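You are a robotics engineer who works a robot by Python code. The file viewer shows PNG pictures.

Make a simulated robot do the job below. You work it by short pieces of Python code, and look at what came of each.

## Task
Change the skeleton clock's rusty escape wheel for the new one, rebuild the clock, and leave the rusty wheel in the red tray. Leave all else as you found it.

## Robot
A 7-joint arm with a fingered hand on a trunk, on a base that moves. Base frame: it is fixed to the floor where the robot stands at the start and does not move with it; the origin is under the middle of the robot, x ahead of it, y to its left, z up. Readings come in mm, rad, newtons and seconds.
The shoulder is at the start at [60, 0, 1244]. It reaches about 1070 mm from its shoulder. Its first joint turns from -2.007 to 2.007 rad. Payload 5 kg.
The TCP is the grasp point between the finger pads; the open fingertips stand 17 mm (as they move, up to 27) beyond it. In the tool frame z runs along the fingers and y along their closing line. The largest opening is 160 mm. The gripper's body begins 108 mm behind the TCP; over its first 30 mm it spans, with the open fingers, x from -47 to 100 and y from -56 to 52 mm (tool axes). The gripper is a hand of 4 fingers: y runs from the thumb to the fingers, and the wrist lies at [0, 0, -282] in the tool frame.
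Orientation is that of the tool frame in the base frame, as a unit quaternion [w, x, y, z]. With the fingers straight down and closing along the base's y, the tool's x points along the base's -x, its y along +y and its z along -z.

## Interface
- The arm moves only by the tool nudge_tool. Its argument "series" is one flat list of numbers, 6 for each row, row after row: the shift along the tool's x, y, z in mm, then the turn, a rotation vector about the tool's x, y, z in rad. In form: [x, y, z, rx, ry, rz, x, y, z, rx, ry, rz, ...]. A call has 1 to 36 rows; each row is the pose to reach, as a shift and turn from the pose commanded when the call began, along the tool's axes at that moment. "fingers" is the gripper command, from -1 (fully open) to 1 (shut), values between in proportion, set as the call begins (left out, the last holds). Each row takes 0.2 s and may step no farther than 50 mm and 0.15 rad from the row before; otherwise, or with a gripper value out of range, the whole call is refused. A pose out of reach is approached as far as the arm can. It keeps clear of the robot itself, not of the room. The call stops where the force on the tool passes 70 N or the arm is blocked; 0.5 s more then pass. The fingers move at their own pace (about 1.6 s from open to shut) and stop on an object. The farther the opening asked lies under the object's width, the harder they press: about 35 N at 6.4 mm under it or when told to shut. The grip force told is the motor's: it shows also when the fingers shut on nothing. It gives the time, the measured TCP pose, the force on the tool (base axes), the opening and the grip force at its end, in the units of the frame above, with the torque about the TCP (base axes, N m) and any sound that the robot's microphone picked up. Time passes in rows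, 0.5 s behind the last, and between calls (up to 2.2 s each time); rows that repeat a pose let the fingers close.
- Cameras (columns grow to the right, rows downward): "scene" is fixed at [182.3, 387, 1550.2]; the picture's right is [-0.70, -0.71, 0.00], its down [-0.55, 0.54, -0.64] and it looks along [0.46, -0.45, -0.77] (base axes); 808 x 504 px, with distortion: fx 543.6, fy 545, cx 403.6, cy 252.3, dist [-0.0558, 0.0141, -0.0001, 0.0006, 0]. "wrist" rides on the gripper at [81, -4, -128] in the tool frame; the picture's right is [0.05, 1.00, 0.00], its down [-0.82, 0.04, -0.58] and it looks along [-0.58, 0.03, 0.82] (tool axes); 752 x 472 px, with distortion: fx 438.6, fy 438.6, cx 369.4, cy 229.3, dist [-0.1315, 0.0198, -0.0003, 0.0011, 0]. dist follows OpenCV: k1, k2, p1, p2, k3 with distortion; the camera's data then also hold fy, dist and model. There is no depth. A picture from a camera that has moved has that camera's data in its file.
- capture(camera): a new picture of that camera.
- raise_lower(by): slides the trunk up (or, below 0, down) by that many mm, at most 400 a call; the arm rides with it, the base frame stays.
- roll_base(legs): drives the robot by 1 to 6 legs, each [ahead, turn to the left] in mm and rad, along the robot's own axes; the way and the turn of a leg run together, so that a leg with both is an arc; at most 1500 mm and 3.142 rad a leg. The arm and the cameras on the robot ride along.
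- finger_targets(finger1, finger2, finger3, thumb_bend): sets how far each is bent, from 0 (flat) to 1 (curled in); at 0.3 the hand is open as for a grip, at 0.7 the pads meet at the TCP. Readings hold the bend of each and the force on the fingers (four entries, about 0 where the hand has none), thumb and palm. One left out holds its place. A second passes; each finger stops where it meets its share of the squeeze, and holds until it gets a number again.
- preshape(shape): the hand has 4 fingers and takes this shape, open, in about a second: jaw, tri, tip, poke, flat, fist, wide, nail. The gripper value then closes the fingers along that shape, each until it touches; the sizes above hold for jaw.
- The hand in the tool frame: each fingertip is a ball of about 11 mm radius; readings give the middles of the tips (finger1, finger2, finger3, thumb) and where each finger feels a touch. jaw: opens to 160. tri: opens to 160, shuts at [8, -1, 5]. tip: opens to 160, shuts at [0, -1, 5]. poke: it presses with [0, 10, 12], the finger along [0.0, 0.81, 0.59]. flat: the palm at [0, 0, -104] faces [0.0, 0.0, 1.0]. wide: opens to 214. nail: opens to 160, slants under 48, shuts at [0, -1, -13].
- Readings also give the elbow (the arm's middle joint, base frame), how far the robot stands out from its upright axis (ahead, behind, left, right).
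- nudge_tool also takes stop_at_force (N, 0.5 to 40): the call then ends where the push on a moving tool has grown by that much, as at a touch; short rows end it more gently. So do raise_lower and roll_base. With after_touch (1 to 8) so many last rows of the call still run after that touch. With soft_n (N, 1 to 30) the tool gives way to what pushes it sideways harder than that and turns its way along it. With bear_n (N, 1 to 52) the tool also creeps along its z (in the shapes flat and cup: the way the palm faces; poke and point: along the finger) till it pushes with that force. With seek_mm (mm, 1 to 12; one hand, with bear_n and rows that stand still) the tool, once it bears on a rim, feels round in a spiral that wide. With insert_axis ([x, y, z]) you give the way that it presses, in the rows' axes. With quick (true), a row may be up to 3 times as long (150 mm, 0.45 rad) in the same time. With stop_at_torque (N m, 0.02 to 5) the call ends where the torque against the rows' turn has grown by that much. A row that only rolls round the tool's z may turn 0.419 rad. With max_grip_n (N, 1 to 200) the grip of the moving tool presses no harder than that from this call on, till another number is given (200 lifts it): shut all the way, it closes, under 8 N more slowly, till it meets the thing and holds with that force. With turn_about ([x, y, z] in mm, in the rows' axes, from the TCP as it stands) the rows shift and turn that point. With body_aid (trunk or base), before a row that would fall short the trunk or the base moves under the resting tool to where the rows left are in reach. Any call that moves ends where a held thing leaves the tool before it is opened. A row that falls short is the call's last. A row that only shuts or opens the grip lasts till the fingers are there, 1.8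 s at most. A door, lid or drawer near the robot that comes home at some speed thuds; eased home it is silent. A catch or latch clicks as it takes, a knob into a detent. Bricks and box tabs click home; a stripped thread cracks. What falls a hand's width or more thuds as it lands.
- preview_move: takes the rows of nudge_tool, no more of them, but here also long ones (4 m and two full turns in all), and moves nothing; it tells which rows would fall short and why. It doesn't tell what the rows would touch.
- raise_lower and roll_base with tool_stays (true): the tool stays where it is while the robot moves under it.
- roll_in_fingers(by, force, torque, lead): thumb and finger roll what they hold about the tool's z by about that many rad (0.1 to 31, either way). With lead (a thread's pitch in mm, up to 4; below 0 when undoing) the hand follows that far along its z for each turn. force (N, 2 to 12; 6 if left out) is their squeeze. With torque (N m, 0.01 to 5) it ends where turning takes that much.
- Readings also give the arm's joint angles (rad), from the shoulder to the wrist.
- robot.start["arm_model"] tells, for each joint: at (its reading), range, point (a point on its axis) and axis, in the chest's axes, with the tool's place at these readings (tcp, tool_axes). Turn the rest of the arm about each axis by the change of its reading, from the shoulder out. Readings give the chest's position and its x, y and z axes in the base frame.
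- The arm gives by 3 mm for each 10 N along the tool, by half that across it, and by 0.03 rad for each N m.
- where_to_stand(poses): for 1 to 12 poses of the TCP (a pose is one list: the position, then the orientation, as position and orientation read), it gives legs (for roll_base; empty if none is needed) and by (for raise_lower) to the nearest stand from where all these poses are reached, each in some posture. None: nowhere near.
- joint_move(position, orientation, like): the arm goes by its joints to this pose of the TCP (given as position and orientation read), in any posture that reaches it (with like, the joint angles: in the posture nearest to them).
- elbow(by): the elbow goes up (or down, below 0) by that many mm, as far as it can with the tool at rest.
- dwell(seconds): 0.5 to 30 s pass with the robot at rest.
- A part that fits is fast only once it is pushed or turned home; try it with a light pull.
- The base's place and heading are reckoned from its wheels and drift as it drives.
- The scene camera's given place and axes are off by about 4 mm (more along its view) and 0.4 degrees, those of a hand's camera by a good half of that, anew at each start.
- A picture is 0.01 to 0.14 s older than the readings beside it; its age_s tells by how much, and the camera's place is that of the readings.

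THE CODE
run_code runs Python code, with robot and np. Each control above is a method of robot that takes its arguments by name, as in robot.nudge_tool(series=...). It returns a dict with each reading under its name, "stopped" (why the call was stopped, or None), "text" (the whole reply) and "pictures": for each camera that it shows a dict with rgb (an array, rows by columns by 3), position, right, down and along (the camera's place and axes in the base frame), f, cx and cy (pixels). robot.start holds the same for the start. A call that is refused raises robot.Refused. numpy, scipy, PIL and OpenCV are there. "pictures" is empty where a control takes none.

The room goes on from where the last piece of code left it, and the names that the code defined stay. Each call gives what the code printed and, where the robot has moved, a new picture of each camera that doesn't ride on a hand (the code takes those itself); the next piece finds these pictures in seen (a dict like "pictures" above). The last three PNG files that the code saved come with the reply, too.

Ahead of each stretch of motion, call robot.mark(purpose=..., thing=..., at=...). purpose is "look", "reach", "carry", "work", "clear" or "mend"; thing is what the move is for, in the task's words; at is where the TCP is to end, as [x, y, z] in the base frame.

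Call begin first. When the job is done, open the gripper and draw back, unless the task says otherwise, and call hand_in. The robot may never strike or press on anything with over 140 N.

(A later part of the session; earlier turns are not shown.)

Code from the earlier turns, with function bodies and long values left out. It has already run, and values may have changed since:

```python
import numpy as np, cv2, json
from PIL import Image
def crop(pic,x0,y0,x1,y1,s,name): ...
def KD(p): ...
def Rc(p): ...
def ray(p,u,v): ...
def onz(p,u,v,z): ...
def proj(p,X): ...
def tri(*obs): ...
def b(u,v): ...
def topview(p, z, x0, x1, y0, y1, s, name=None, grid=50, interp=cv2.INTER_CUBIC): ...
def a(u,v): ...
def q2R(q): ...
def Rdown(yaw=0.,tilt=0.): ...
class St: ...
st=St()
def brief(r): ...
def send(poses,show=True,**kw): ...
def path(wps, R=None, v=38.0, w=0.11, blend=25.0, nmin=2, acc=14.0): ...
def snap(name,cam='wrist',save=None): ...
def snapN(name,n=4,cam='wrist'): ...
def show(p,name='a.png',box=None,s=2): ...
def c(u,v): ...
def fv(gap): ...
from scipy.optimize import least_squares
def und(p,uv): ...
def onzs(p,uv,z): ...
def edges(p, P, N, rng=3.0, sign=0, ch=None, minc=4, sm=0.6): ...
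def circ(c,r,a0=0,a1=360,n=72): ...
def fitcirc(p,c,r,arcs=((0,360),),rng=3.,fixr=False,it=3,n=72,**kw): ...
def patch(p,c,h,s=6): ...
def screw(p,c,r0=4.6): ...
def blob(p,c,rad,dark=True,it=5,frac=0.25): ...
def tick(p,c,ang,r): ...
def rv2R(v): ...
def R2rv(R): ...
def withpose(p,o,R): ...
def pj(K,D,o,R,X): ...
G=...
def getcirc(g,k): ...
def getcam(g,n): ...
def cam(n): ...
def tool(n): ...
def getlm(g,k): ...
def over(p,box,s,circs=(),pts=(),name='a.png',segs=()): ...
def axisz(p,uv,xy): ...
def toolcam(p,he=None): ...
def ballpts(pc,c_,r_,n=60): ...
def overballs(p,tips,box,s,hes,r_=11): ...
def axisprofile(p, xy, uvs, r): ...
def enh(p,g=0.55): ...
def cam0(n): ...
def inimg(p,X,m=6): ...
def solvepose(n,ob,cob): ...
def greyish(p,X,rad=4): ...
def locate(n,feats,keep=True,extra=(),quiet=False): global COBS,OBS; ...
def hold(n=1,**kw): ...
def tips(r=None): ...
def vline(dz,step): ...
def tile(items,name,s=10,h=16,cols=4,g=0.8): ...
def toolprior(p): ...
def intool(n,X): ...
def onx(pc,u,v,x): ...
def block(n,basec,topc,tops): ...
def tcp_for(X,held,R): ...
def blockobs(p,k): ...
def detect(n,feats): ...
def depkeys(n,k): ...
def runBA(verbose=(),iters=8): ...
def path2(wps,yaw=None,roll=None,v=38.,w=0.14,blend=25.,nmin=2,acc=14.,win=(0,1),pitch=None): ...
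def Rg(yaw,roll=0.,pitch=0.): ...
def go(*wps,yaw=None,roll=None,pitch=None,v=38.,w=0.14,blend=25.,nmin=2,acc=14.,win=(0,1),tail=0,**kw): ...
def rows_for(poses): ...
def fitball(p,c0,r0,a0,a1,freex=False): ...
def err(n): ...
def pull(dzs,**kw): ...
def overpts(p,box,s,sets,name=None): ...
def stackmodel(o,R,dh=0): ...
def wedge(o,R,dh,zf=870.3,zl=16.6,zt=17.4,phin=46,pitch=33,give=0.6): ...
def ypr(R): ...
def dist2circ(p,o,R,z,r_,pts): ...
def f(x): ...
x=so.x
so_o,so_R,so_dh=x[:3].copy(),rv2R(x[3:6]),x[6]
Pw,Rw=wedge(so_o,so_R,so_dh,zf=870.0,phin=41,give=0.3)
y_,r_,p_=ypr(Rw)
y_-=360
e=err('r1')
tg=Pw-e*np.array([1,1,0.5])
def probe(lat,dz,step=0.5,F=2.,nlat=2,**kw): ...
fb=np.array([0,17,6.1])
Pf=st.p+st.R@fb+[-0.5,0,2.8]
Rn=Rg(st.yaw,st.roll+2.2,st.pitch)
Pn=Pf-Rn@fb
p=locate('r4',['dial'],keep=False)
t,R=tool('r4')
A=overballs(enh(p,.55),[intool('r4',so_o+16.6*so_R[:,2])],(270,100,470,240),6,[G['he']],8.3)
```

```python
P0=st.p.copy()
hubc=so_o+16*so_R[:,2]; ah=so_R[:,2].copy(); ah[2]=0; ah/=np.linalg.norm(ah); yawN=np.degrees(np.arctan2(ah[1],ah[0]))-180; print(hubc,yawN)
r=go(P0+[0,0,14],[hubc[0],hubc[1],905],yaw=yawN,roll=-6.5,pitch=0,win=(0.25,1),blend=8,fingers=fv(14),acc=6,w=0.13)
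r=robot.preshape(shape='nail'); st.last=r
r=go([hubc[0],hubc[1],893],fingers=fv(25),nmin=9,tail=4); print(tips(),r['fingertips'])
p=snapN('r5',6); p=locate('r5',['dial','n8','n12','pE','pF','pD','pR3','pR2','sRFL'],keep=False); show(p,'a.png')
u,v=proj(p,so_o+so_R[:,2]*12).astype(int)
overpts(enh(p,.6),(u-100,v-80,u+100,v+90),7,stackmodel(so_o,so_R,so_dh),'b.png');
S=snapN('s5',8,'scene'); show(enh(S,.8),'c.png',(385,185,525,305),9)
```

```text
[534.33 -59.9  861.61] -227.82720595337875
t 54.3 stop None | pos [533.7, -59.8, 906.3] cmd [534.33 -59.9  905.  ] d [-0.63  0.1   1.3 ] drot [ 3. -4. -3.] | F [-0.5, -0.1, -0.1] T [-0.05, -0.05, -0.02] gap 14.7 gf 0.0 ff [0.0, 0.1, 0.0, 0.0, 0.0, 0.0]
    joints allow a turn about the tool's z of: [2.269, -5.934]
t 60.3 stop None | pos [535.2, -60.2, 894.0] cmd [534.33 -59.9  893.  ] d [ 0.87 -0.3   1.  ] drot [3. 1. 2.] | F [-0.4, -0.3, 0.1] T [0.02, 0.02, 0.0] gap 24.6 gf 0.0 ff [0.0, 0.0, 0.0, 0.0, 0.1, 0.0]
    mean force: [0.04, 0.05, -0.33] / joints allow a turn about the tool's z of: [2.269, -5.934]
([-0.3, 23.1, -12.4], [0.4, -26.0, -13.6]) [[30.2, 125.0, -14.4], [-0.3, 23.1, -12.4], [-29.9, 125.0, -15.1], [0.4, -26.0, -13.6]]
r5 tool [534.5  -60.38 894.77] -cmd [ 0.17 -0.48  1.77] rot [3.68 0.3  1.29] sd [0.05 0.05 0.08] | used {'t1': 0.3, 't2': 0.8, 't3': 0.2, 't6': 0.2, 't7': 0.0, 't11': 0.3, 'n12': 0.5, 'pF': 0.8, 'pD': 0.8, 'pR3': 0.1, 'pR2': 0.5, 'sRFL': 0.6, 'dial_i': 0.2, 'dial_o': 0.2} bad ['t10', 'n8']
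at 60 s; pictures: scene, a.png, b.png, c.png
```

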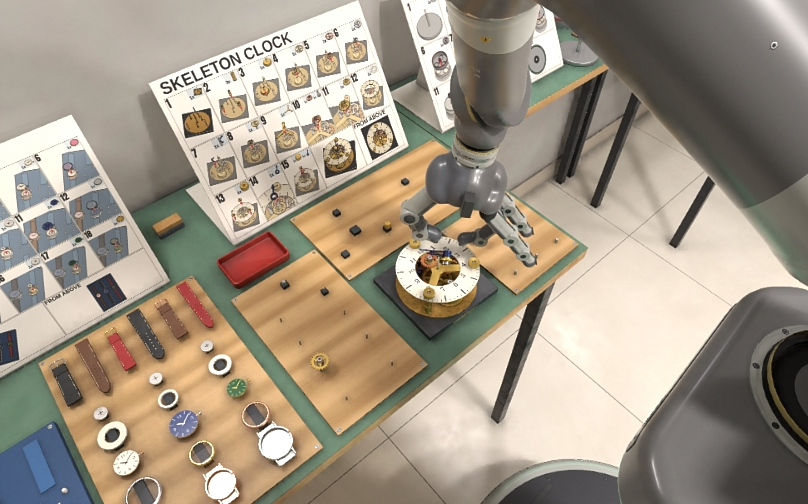

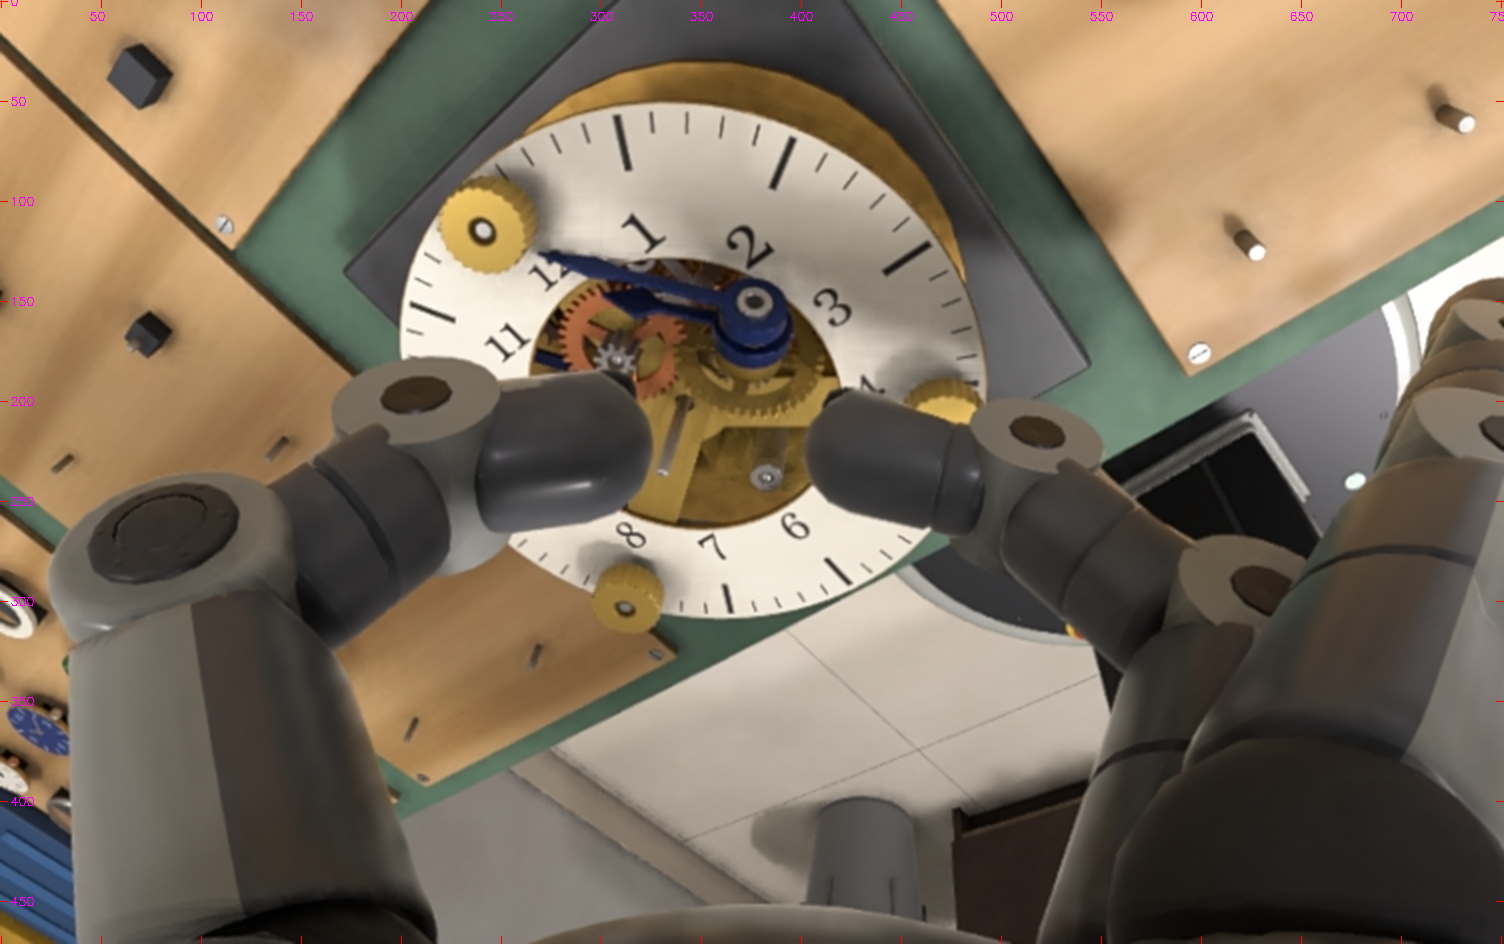

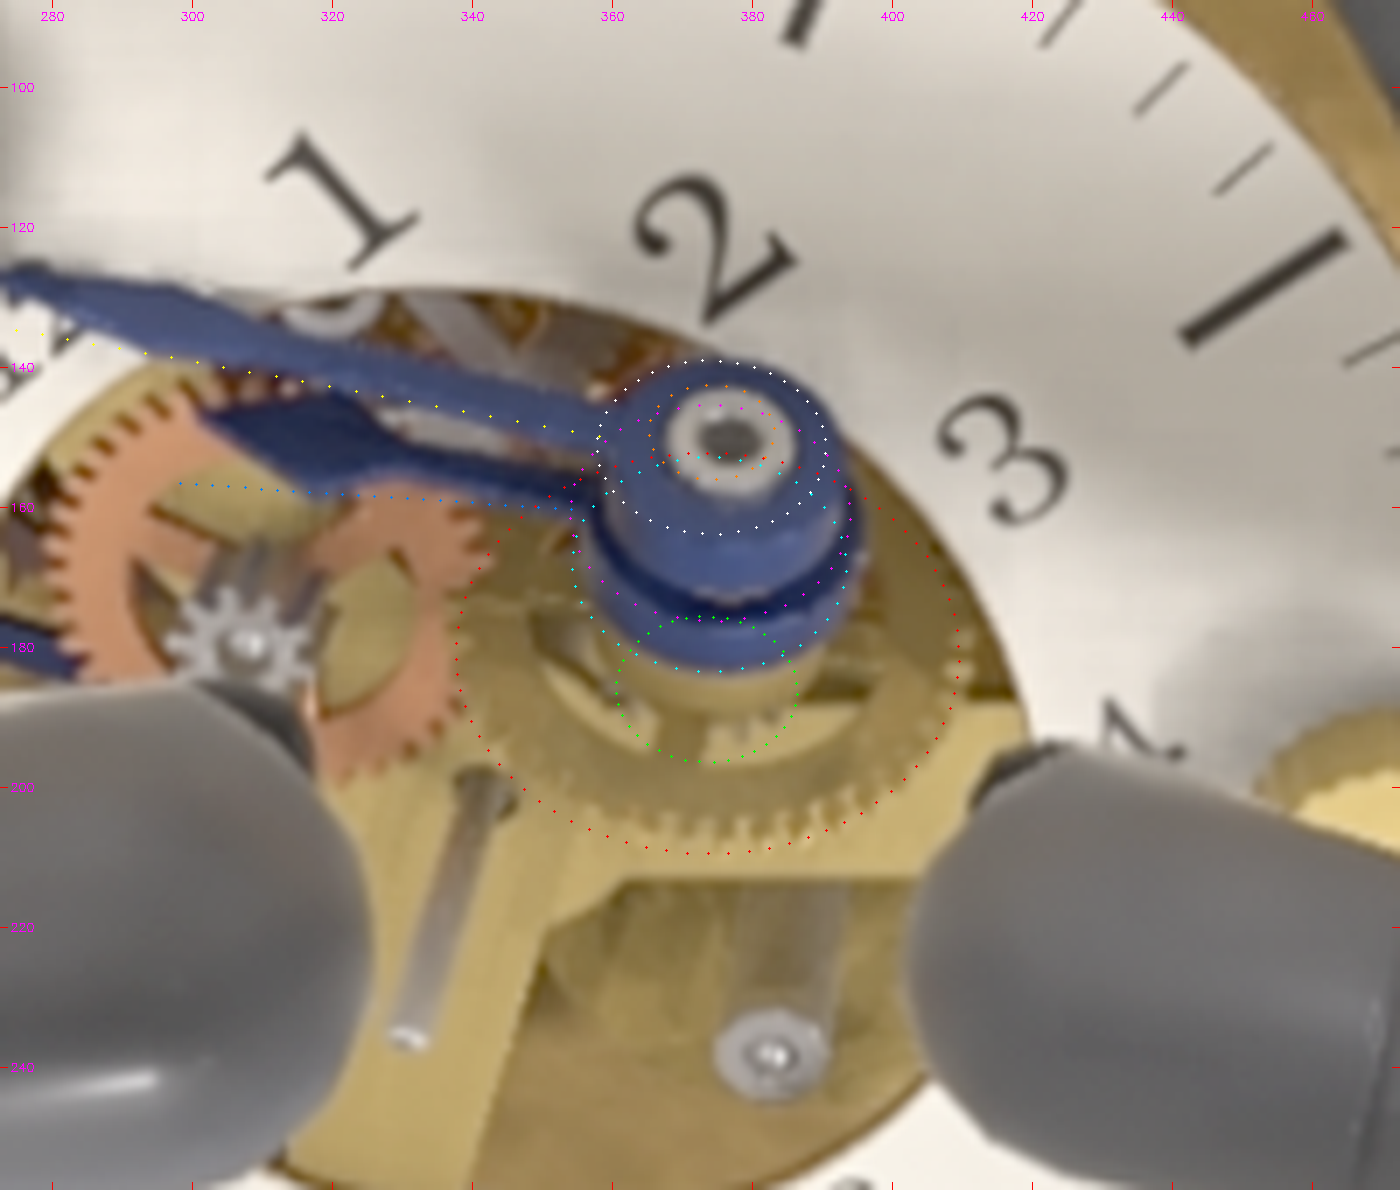

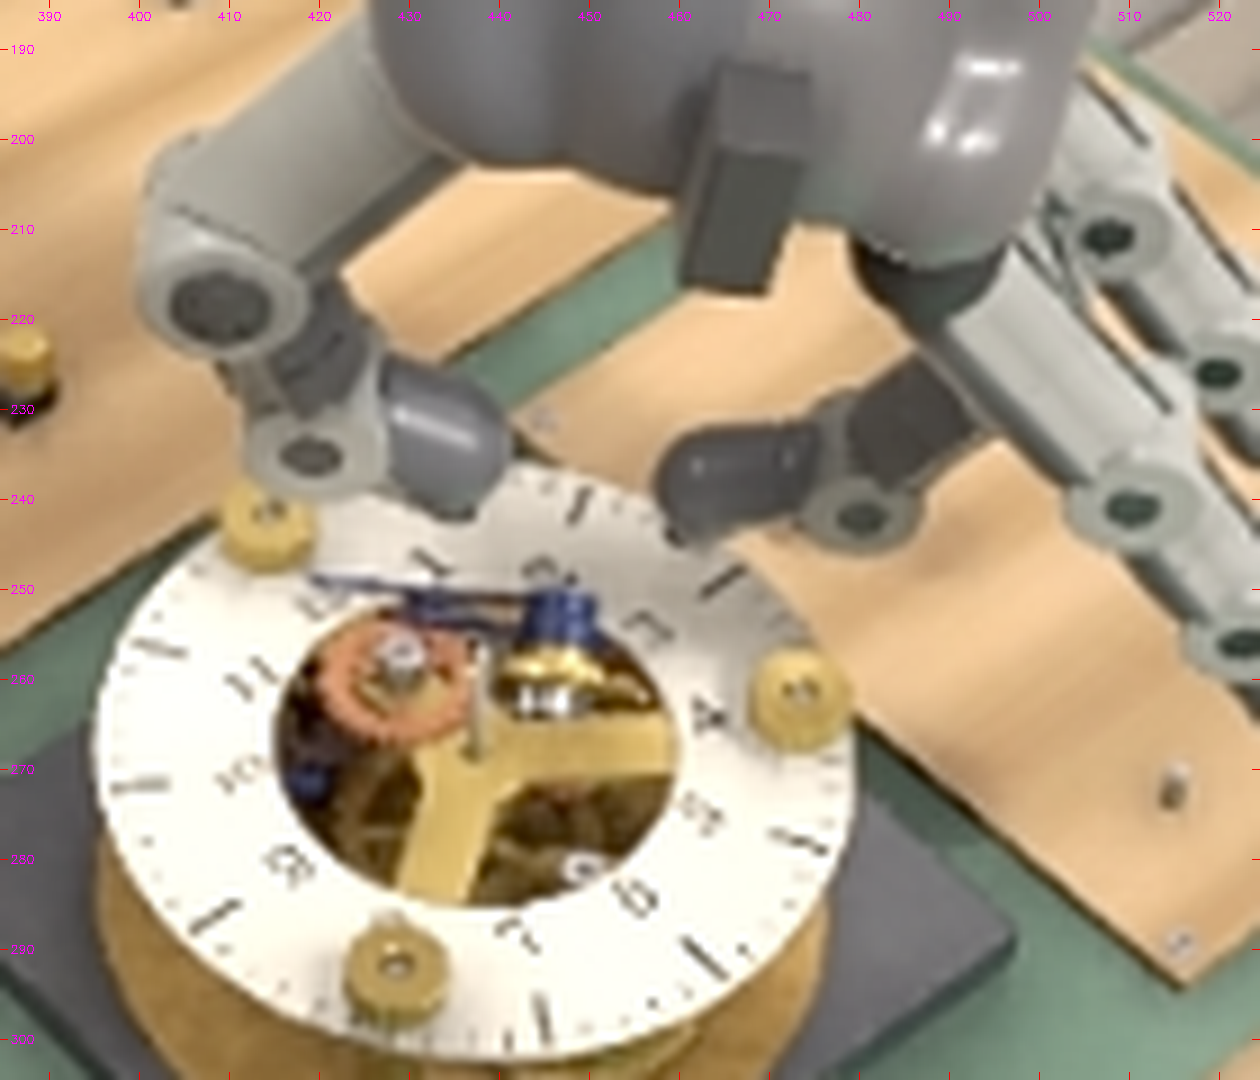

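```python
p=cam('r5'); pc=toolcam(st.pics['r5']); sc=withpose(st.pics['s5'],*getcam(G,'s0'))
show(enh(p,.5),'a.png',(280,165,450,235),8)
for nm,uv,xs in [('th nail corner',(314.3,186.5),(3,5,7)),('th nail far',(317.5,198),(-2,0,2)),('f nail corner',(415.5,195.8),(3,5,7)),('f nail far',(411.3,203),(-1,1,3)),('th distal',(208,197),(12,14)),('th distal low',(210,178),(12,14)),('f distal',(518.5,216),(10,12)),('f distal low',(515,199.5),(10,12))]:
    print(nm,[onx(pc,*uv,x_)[1:].round(1).tolist() for x_ in xs],xs)
t,R=tool('r5')
def sc2tool(u,v,x_):
    o,d=ray(sc,u,v); o=R.T@(o-t); d=R.T@d; return o+d*(x_-o[0])/d[0]
for nm,uv,xs in [('f nail',(459.7,244.8),(0,4)),('th nail',(436,242),(0,4)),('f distal',(480.2,242),(-11,)),('th distal',(419,235.2),(-13,))]: print('scene',nm,[sc2tool(*uv,x_)[1:].round(1).tolist() for x_ in xs])
print(fitball(st.pics['r5'],[0,23,-12.5],10.3,120,230),fitball(st.pics['r5'],[0,-26,-13.5],12.5,-40,70))
print('mw pinion top',tri((p,307.6,179.8),(cam('m6'),361.7,96.7),(cam('r1'),299.7,120.7)))
rim3=[(338.5,178),(340,188),(346,197),(356,204.5),(374,209),(392,205.5),(403,197),(409.5,184)]
hub3=[(356,171),(363,180.5),(375,184),(388,180),(395.5,168)]
top3=[(377,138.7),(387,141.5),(393,150),(367,141),(360.5,148)]
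def f(x):
    o=x[:3]; R=rv2R(x[3:6]); dh=x[6]; P=lambda v:o+R@np.array(v); res=[]
    res+=list(proj(p,P([0,0,24.5]))-[376.9,150.3])+list((proj(p,P([46.3,0,22.4]))-[270.5,126.5])*.5)+list((proj(p,P([32.5*np.cos(dh),32.5*np.sin(dh),16.8]))-[300.5,147])*.5)
    res+=list((proj(sc,P([0,0,0]))-[445.8,264.4]))+list((proj(sc,P([0,0,23.4]))-[447.2,250.7]))+list((proj(sc,P([46.3,0,22.4]))-[418.3,248.8])*.5)
    for pts,z,r_ in ((rim3,4.3,15.8),(hub3,12.8,8.3),(top3,23.4,6.7)): res+=list(np.array(dist2circ(p,o,R,z,r_,pts))*.6)
    res+=[(o[2]+16.6*R[2,2]-861.85)*2]
    return np.array(res)
so=least_squares(f,x[:7],diff_step=1e-4,x_scale=[1,1,1,.03,.03,.03,.03]); x7=so.x; print(x7,np.round(so.fun,1))
so_o,so_R,so_dh=x7[:3].copy(),rv2R(x7[3:6]),x7[6]; print('axis',so_R[:,2],'tilt',np.degrees(np.arccos(so_R[2,2])),'hub',so_o+16.6*so_R[:,2],'h',so_R[:,0])
overpts(enh(p,.6),(260,110,440,220),7.5,stackmodel(so_o,so_R,so_dh),'b.png');
```

```text
th nail corner [[-18.4, 5.5], [-18.0, 2.0], [-17.6, -1.4]] (3, 5, 7)
th nail far [[-17.4, 5.8], [-17.0, 2.5], [-16.7, -0.7]] (-2, 0, 2)
f nail corner [[18.0, 2.0], [17.4, -1.4], [16.9, -4.7]] (3, 5, 7)
f nail far [[17.0, 3.5], [16.5, 0.2], [16.0, -3.0]] (-1, 1, 3)
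th distal [[-48.6, -18.9], [-47.3, -22.1]] (12, 14)
th distal low [[-51.5, -7.1], [-50.1, -10.6]] (12, 14)
f distal [[48.0, -19.1], [46.6, -22.2]] (10, 12)
f distal low [[49.7, -9.0], [48.3, -12.4]] (10, 12)
scene f nail [[20.1, 5.1], [21.0, 9.7]]
scene th nail [[-18.1, 5.5], [-17.4, 10.0]]
scene f distal [[47.2, -19.8]]
scene th distal [[-48.6, -20.1]]
(array([  0. ,  23.1, -11.8]), np.float64(10.51), 0.15) (array([  0.  , -25.14, -13.92]), np.float64(12.42), 0.15)
mw pinion top (array([548.89, -34.49, 865.81]), [0.32, 0.15, 0.22])
[525.   -49.47 854.05   1.01   0.43   0.49   0.08] [-0.1  0.1 -0.1 -0.  -0.  -0.   0.1 -0.1 -0.  -0.4  0.5  0.1  0.1  0.2  0.   0.1  0.1  0.1  0.2  0.   0.2  0.4  0.3  0.   0.5  0.1  0.3  0.1  0.   0.1 -0.2]
axis [ 0.56 -0.69  0.47] tilt 62.28419688559169 hub [534.24 -60.89 861.77] h [ 0.81  0.58 -0.11]
at 60 s; pictures: a.png, b.png
```

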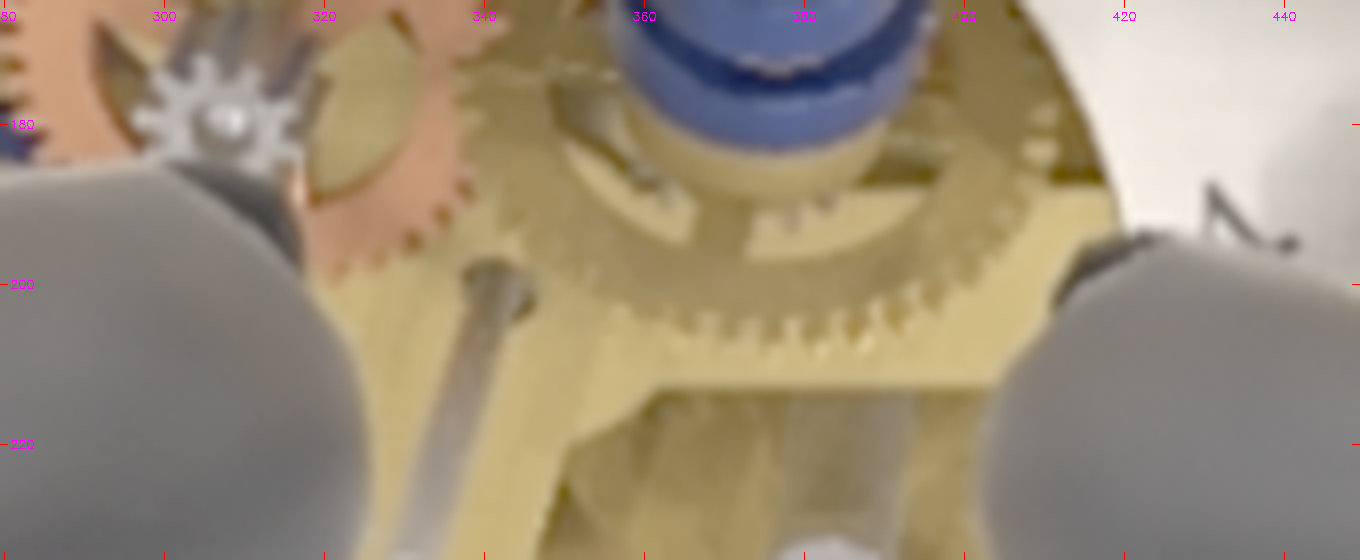

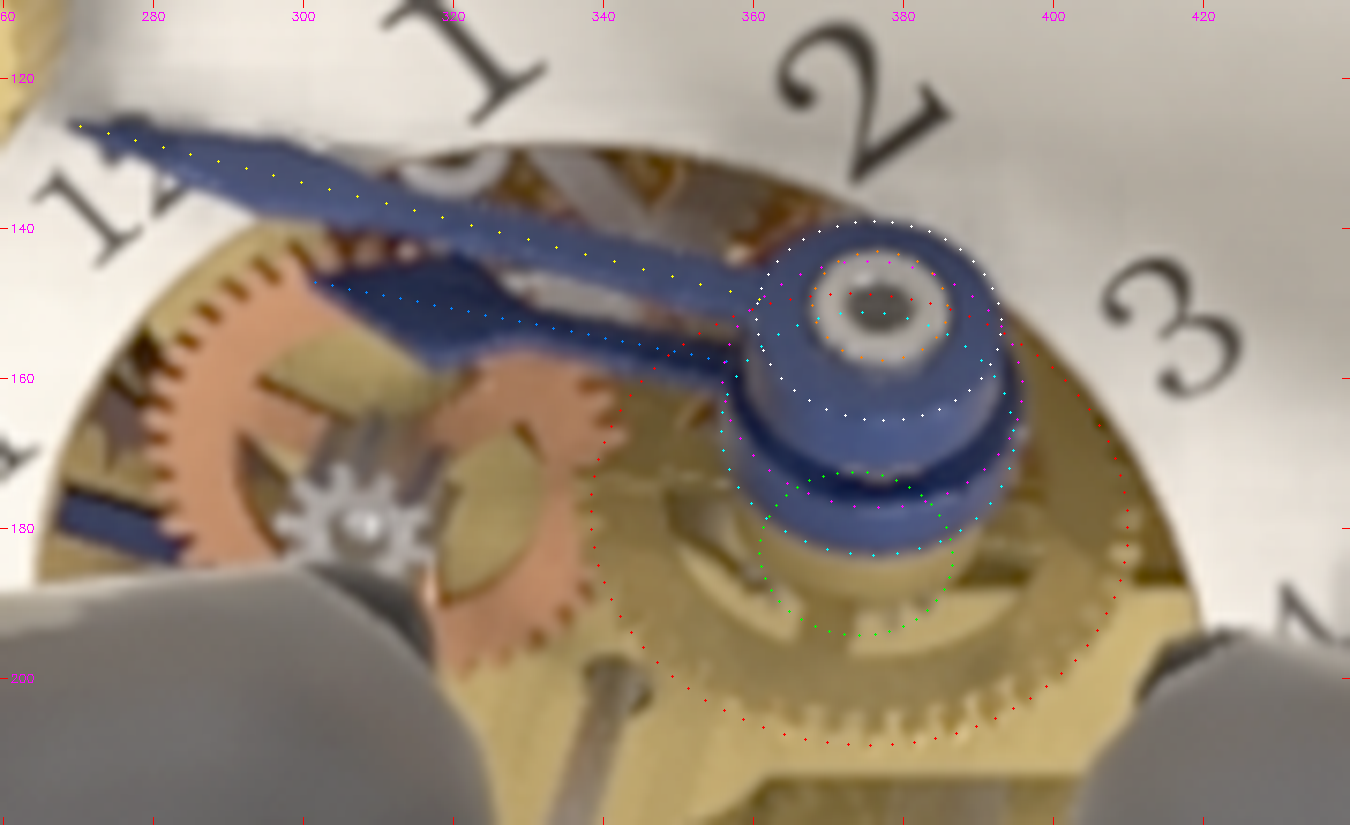

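```python
hubc=so_o+15.4*so_R[:,2]
yawN=np.degrees(np.arctan2(-0.63,0.776))-180-12.0   # tool x -> (0.776,-0.63) turned
d=np.array([0.63,0.776]); yawN=np.degrees(np.arctan2(d[0],-d[1]))-360; rollN=-15
RN=Rg(yawN,rollN); print(yawN,RN[:,1],RN[:,0])
PN=tcp_for(hubc,[0,-0.7,0.7],RN); print(hubc,PN)
for nm,v in {'f nail':[0,12,1],'f joint low':[0,44,-9],'f joint side':[-11,44,-19],'th nail':[0,-13,1],'spare':[30,125,-14],'spare3':[-30,125,-14]}.items(): print(nm,PN+RN@np.array(v,float))
e=err('r5')
r=go(PN-e*[1,1,.6]+[0,0,12],PN-e*[1,1,.6]+[0,0,4],yaw=yawN,roll=rollN,win=(0,.7),fingers=fv(17),blend=5,nmin=7,tail=1); print(tips())
p=snapN('r6'); p=locate('r6',['dial','n8','n12','pR3','pR2','sRFL'],keep=False); t,R=tool('r6'); print('off',t-PN,'hub in tool',intool('r6',hubc))
overpts(enh(p,.55),(270,130,470,260),7,[stackmodel(so_o,so_R,so_dh)[2]],'a.png');
S=snapN('s6',8,'scene'); show(enh(S,.8),'c.png',(405,215,495,285),14)
```

```text
-219.0716145781117 [-0.61 -0.75 -0.26] [ 0.78 -0.63  0.  ]
[533.58 -60.07 861.21] [533.04 -60.73 861.71]
f nail [525.89 -69.53 857.63]
f joint low [504.78 -95.54 859.01]
f joint side [494.61 -90.61 868.67]
th nail [541.11 -50.78 864.1 ]
spare [ 477.94 -176.19  842.88]
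spare3 [ 431.36 -138.38  842.88]
t 62.2 stop None | pos [533.0, -60.3, 864.9] cmd [532.86 -60.25 864.64] d [ 0.14 -0.05  0.26] drot [ 1. -3.  1.] | F [0.6, 1.0, 0.7] T [-0.01, 0.01, 0.0] gap 17.0 gf 0.0 ff [0.0, 0.0, 0.0, 0.0, 0.0, 0.0]
    joints allow a turn about the tool's z of: [2.618, -5.76]
([-0.1, 19.0, -12.4], [-0.7, -21.1, -13.3])
r6 tool [533.43 -60.69 865.18] -cmd [ 0.57 -0.44  0.53] rot [ 2.68 -4.54  1.31] sd [0.04 0.04 0.07] | used {'t1': 0.3, 't2': 0.3, 't5': 0.1, 't6': 0.1, 't7': 0.1, 't11': 0.2, 'n12': 0.5, 'pR3': 0.1, 'sRFL': 0.6, 'dial_i': 0.2, 'dial_o': 0.3} bad ['t3', 't10', 'n8']
off [0.4  0.04 3.47] hub in tool [-0.29  0.49  3.98]
at 62 s; pictures: scene, a.png, c.png
```

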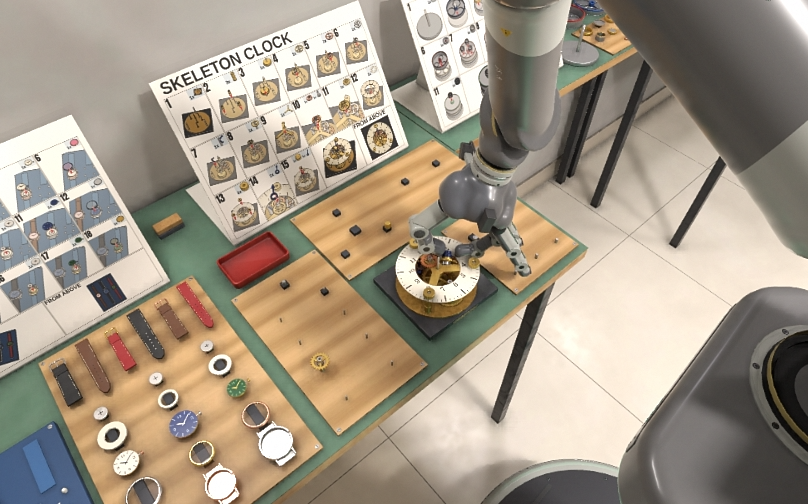

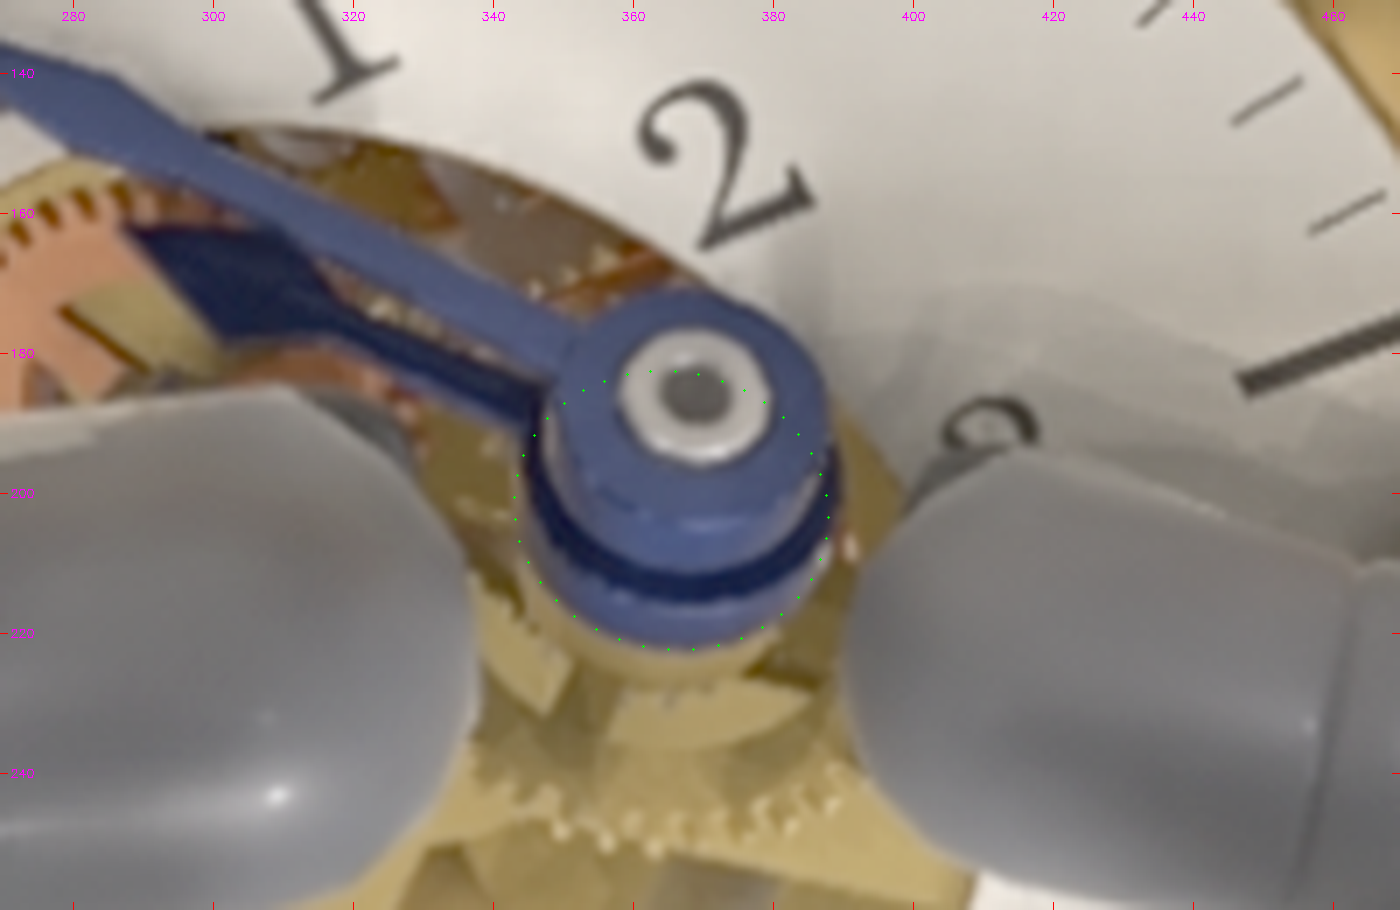

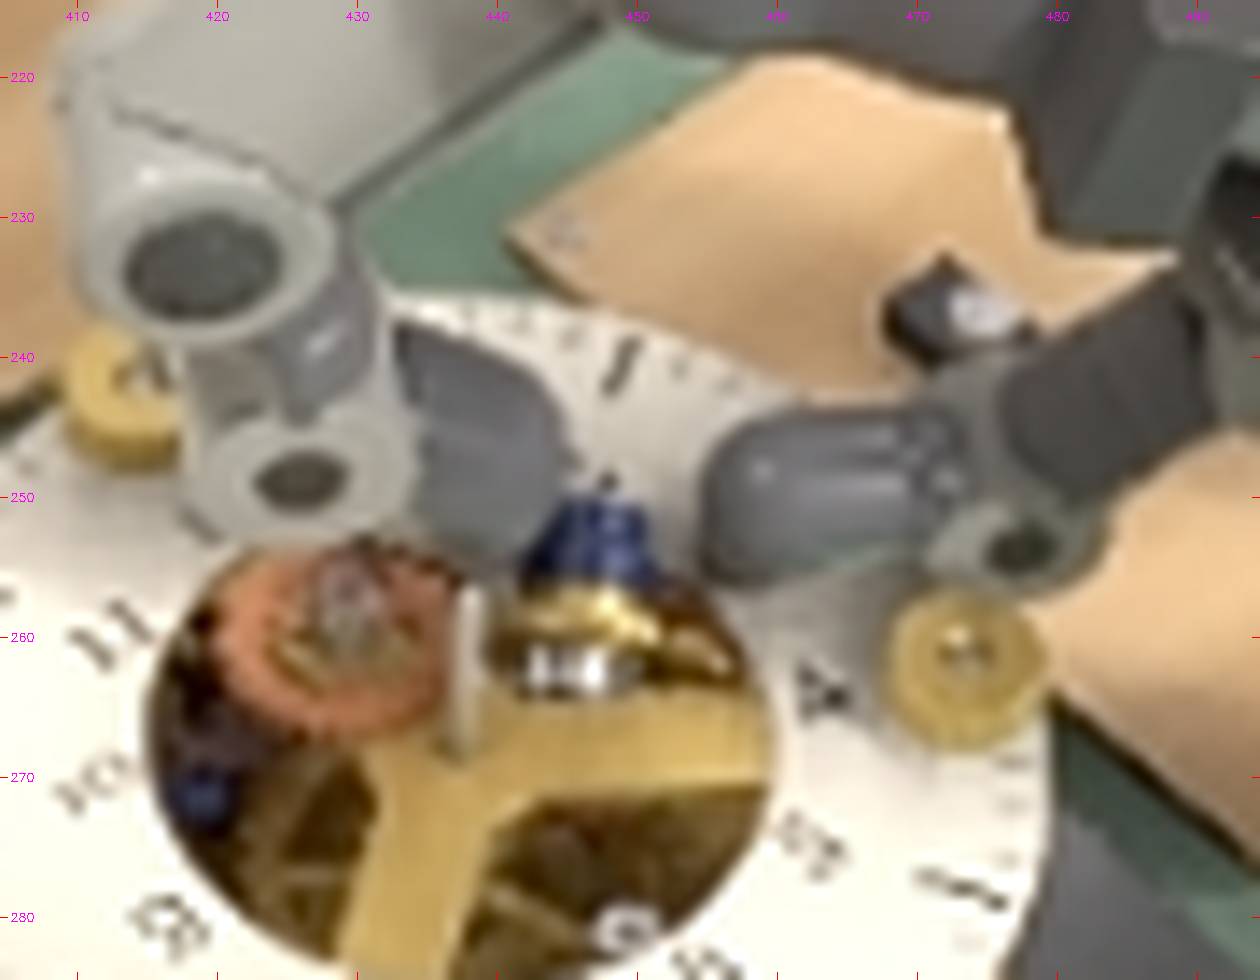

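```python
r=probe([-0.3,0],-4,step=0.8,F=1.5)
p=snapN('r7'); p=locate('r7',['dial','n12','pR3','pR2','sRFL'],keep=False); t,R=tool('r7'); print('off',t-PN,'hub in tool',intool('r7',hubc),tips())
overpts(enh(p,.55),(270,130,470,260),7,[stackmodel(so_o,so_R,so_dh)[2]],'a.png');
```

```text
t 63.6 stop None | pos [532.7, -59.0, 861.8] cmd [532.56 -60.25 860.64] d [0.14 1.25 1.16] drot [-1. -3.  0.] | F [-0.3, -0.3, 3.1] T [-0.12, 0.1, -0.01] gap 17.1 gf 0.1 ff [0.0, 0.0, 0.0, 0.0, 0.0, 0.0]
    joints allow a turn about the tool's z of: [2.618, -5.76]
r7 tool [532.18 -60.06 862.4 ] -cmd [-0.39  0.19  1.76] rot [ 1.69 -3.97  1.28] sd [0.03 0.04 0.07] | used {'t1': 0.2, 't2': 0.3, 't5': 0.1, 't6': 0.1, 't7': 0.1, 't11': 0.3, 'n12': 0.7, 'pR3': 0.2, 'sRFL': 0.6, 'dial_i': 0.2, 'dial_o': 0.3} bad ['t3', 't10']
off [-0.86  0.68  0.7 ] hub in tool [ 1.09 -0.53  1.38] ([-0.1, 19.0, -12.4], [-0.7, -21.1, -13.3])
at 64 s; pictures: scene, a.png
```

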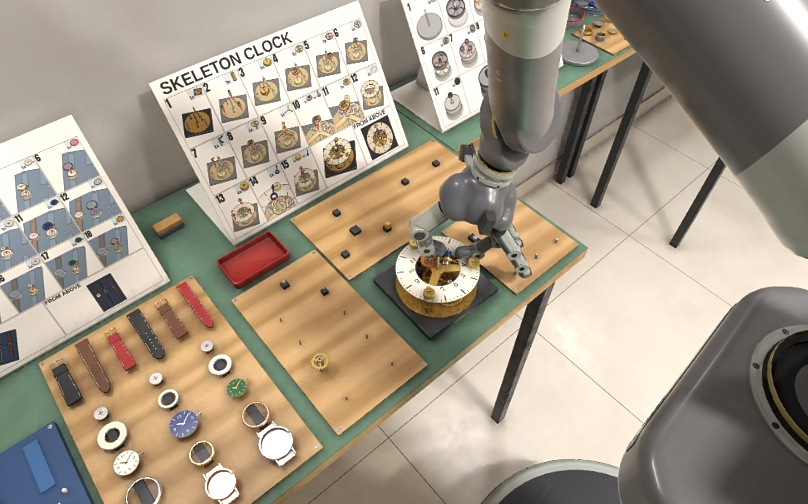

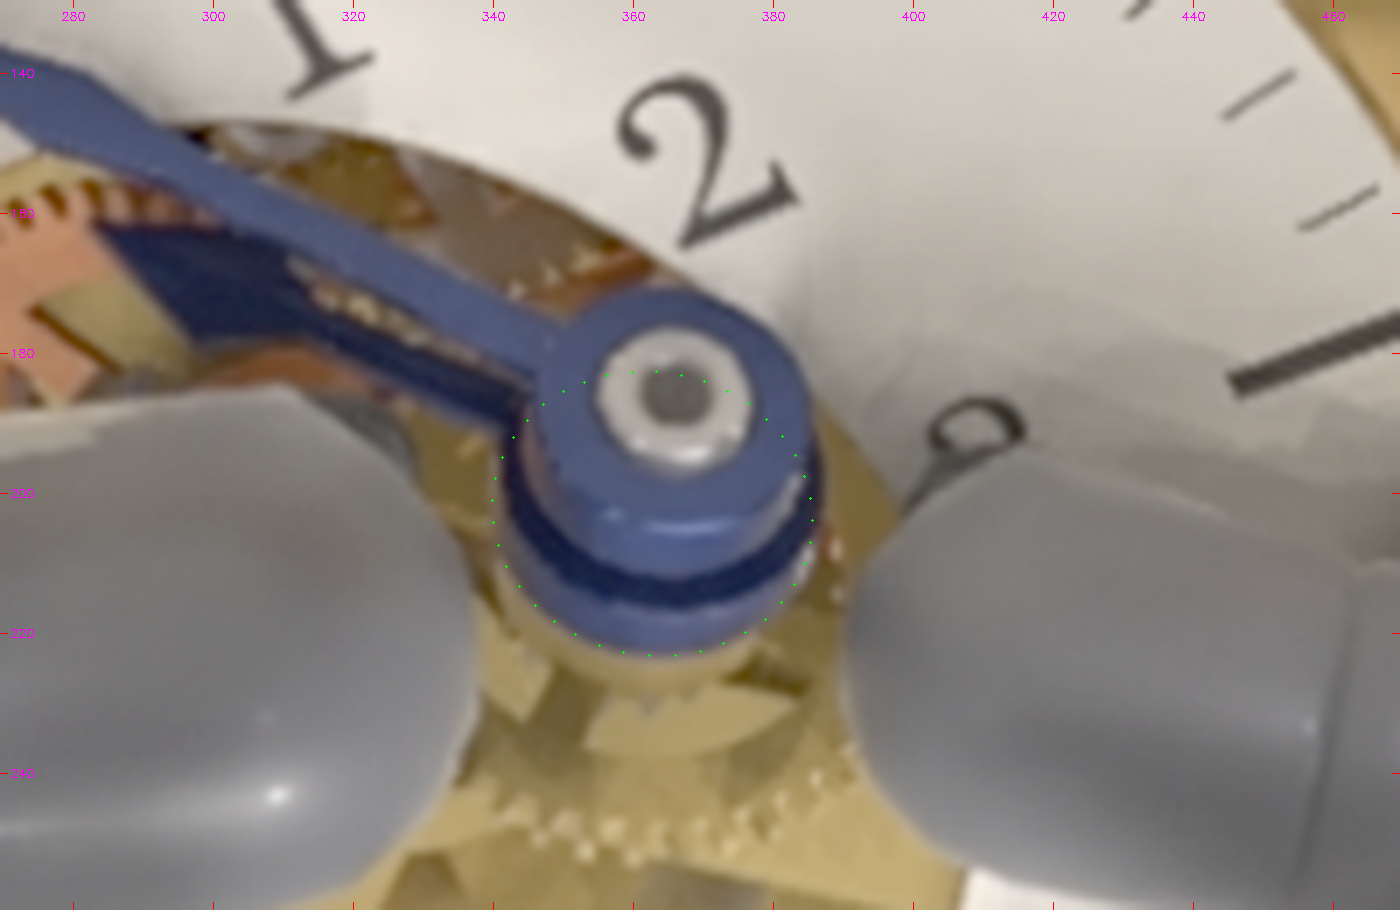

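```python
r=go(st.p+st.R[:,0]*0.8+[0,0,-0.15],roll=st.roll+1.2,nmin=2)
r=hold(1,fingers=1,max_grip_n=5); print(tips())
p=snapN('r8'); p=locate('r8',['dial','n12','pR3','pR2','sRFL'],keep=False); t,R=tool('r8'); print('off',t-PN,'hub in tool',intool('r8',hubc))
overpts(enh(p,.55),(270,130,470,260),7,[stackmodel(so_o,so_R,so_dh)[2]],'a.png');
```

```text
t 64.4 stop None | pos [531.5, -61.8, 861.1] cmd [533.19 -60.75 860.49] d [-1.69 -1.05  0.61] drot [ 4. -5. -3.] | F [-0.3, -0.7, 0.2] T [0.02, 0.01, 0.03] gap 17.2 gf 0.1 ff [0.0, 0.1, 0.0, 0.0, 0.0, 0.0]
    joints allow a turn about the tool's z of: [2.443, -5.76]
t 65.7 stop None | pos [531.7, -61.6, 861.4] cmd [533.19 -60.75 860.49] d [-1.49 -0.85  0.91] drot [ 4. -5. -3.] | F [-0.4, -0.5, 1.0] T [-0.04, -0.03, 0.02] gap 5.9 gf 4.7 ff [0.0, 3.8, 0.0, 0.1, 4.4, 0.0]
    mean force: [-0.12, 0.03, 1.49] / touch: [-, [0.6, 7.3, -3.5], -, [-0.6, -8.5, -0.4]] / joints allow a turn about the tool's z of: [2.443, -5.76]
([-0.1, 13.3, -13.2], [0.3, -15.3, -13.4])
r8 tool [532.71 -61.51 861.66] -cmd [-0.48 -0.76  1.17] rot [ 4.83 -3.86 -1.2 ] sd [0.04 0.04 0.08] | used {'t1': 0.3, 't2': 0.4, 't3': 0.5, 't5': 0.1, 't6': 0.1, 't7': 0.2, 't11': 0.3, 'n12': 0.6, 'sRFL': 0.7, 'dial_i': 0.3, 'dial_o': 0.3} bad ['t10', 'pR3']
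off [-0.33 -0.78 -0.05] hub in tool [-0.24 -1.51  0.84]
at 66 s; pictures: scene, a.png
```

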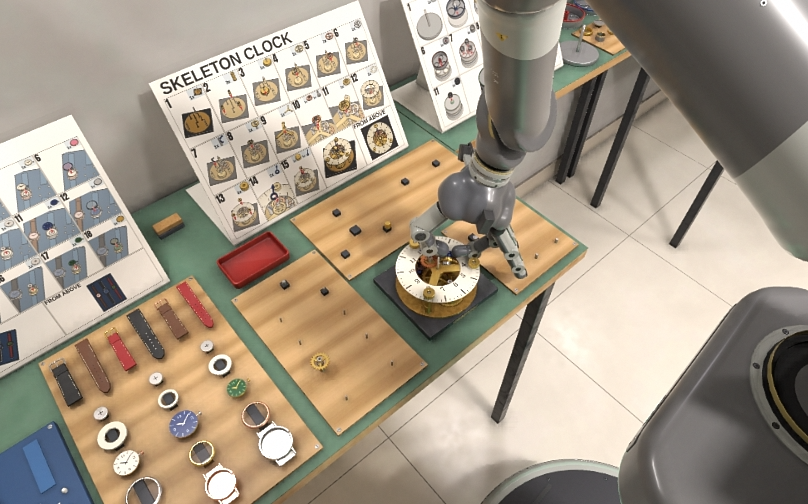

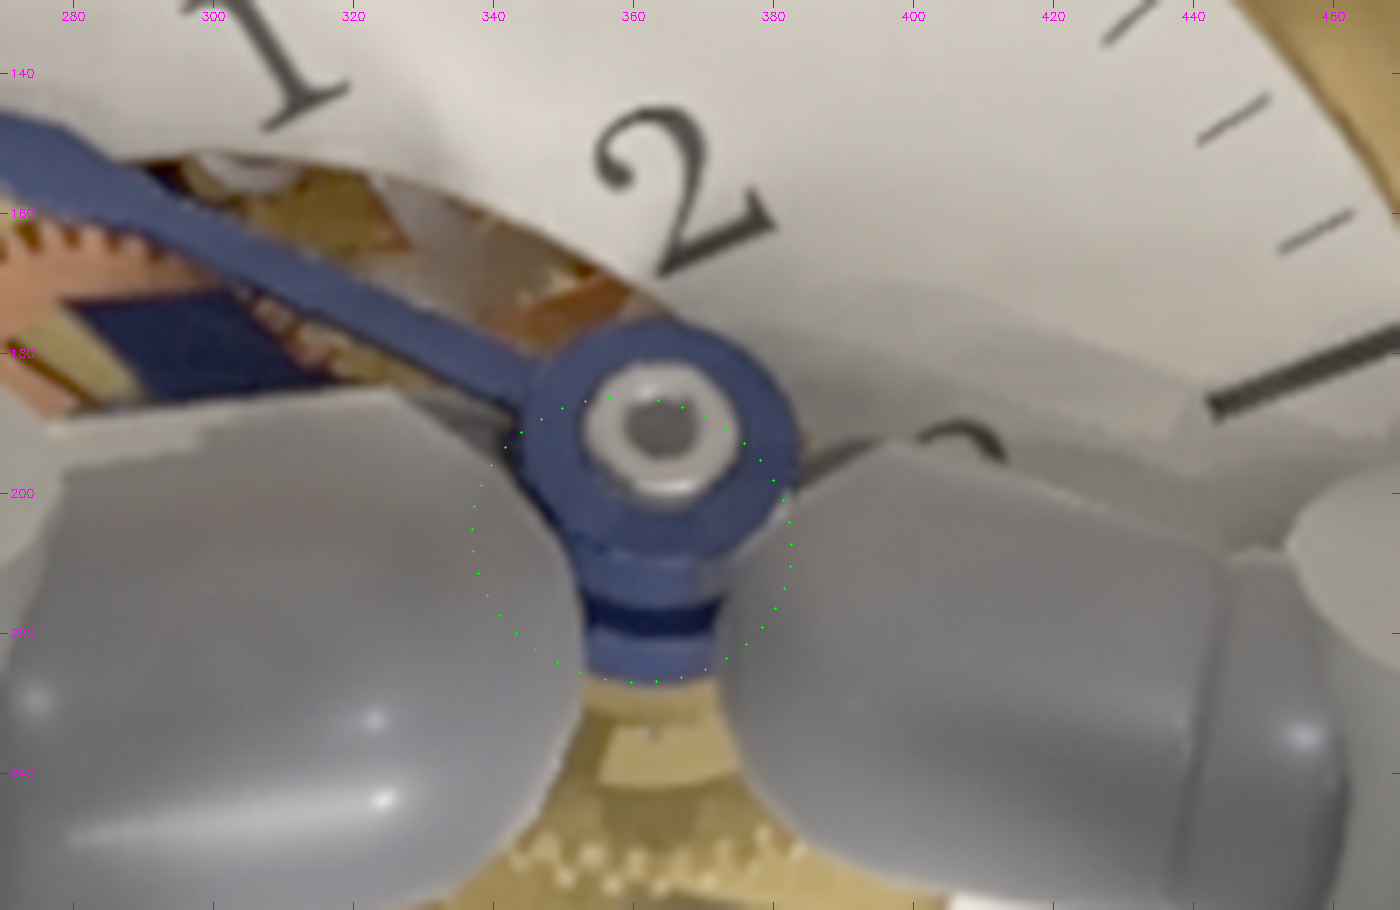

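```python
P0=st.p.copy()
r=send([(P0+np.array([-0.1,-0.12,1])*z,st.R) for z in [0.7,1.8,3.2,4.6,5.5,6]]); print(tips())
p=snapN('r9'); p=locate('r9',['dial','n12','pR2','sRFL'],keep=False)
Image.fromarray(np.vstack([show(enh(st.pics['r8'],.55),None,(250,130,470,260),5),show(enh(p,.55),None,(250,130,470,260),5)])).save('a.png')
```

```text
t 67.3 stop None | pos [532.4, -60.5, 867.4] cmd [532.59 -61.47 866.49] d [-0.19  0.97  0.91] drot [ 4. -5. -3.] | F [0.3, 0.5, -0.4] T [-0.01, 0.04, -0.03] gap 5.8 gf 5.2 ff [0.1, 3.8, 0.0, 0.1, 3.5, 0.0]
    touch: [-, [2.2, 5.8, -1.7], -, [-1.2, -7.7, -1.8]] / joints allow a turn about the tool's z of: [2.443, -5.76]
([-0.1, 13.3, -13.2], [0.3, -15.3, -13.4])
r9 tool [532.41 -61.84 867.41] -cmd [-0.17 -0.37  0.92] rot [ 4.21 -3.38 -0.41] sd [0.04 0.04 0.08] | used {'t1': 0.2, 't2': 0.3, 't3': 0.3, 't5': 0.1, 't6': 0.1, 't7': 0.1, 't11': 0.1, 'n12': 0.7, 'dial_i': 0.2, 'dial_o': 0.3} bad ['t10']
at 67 s; pictures: scene, a.png
```

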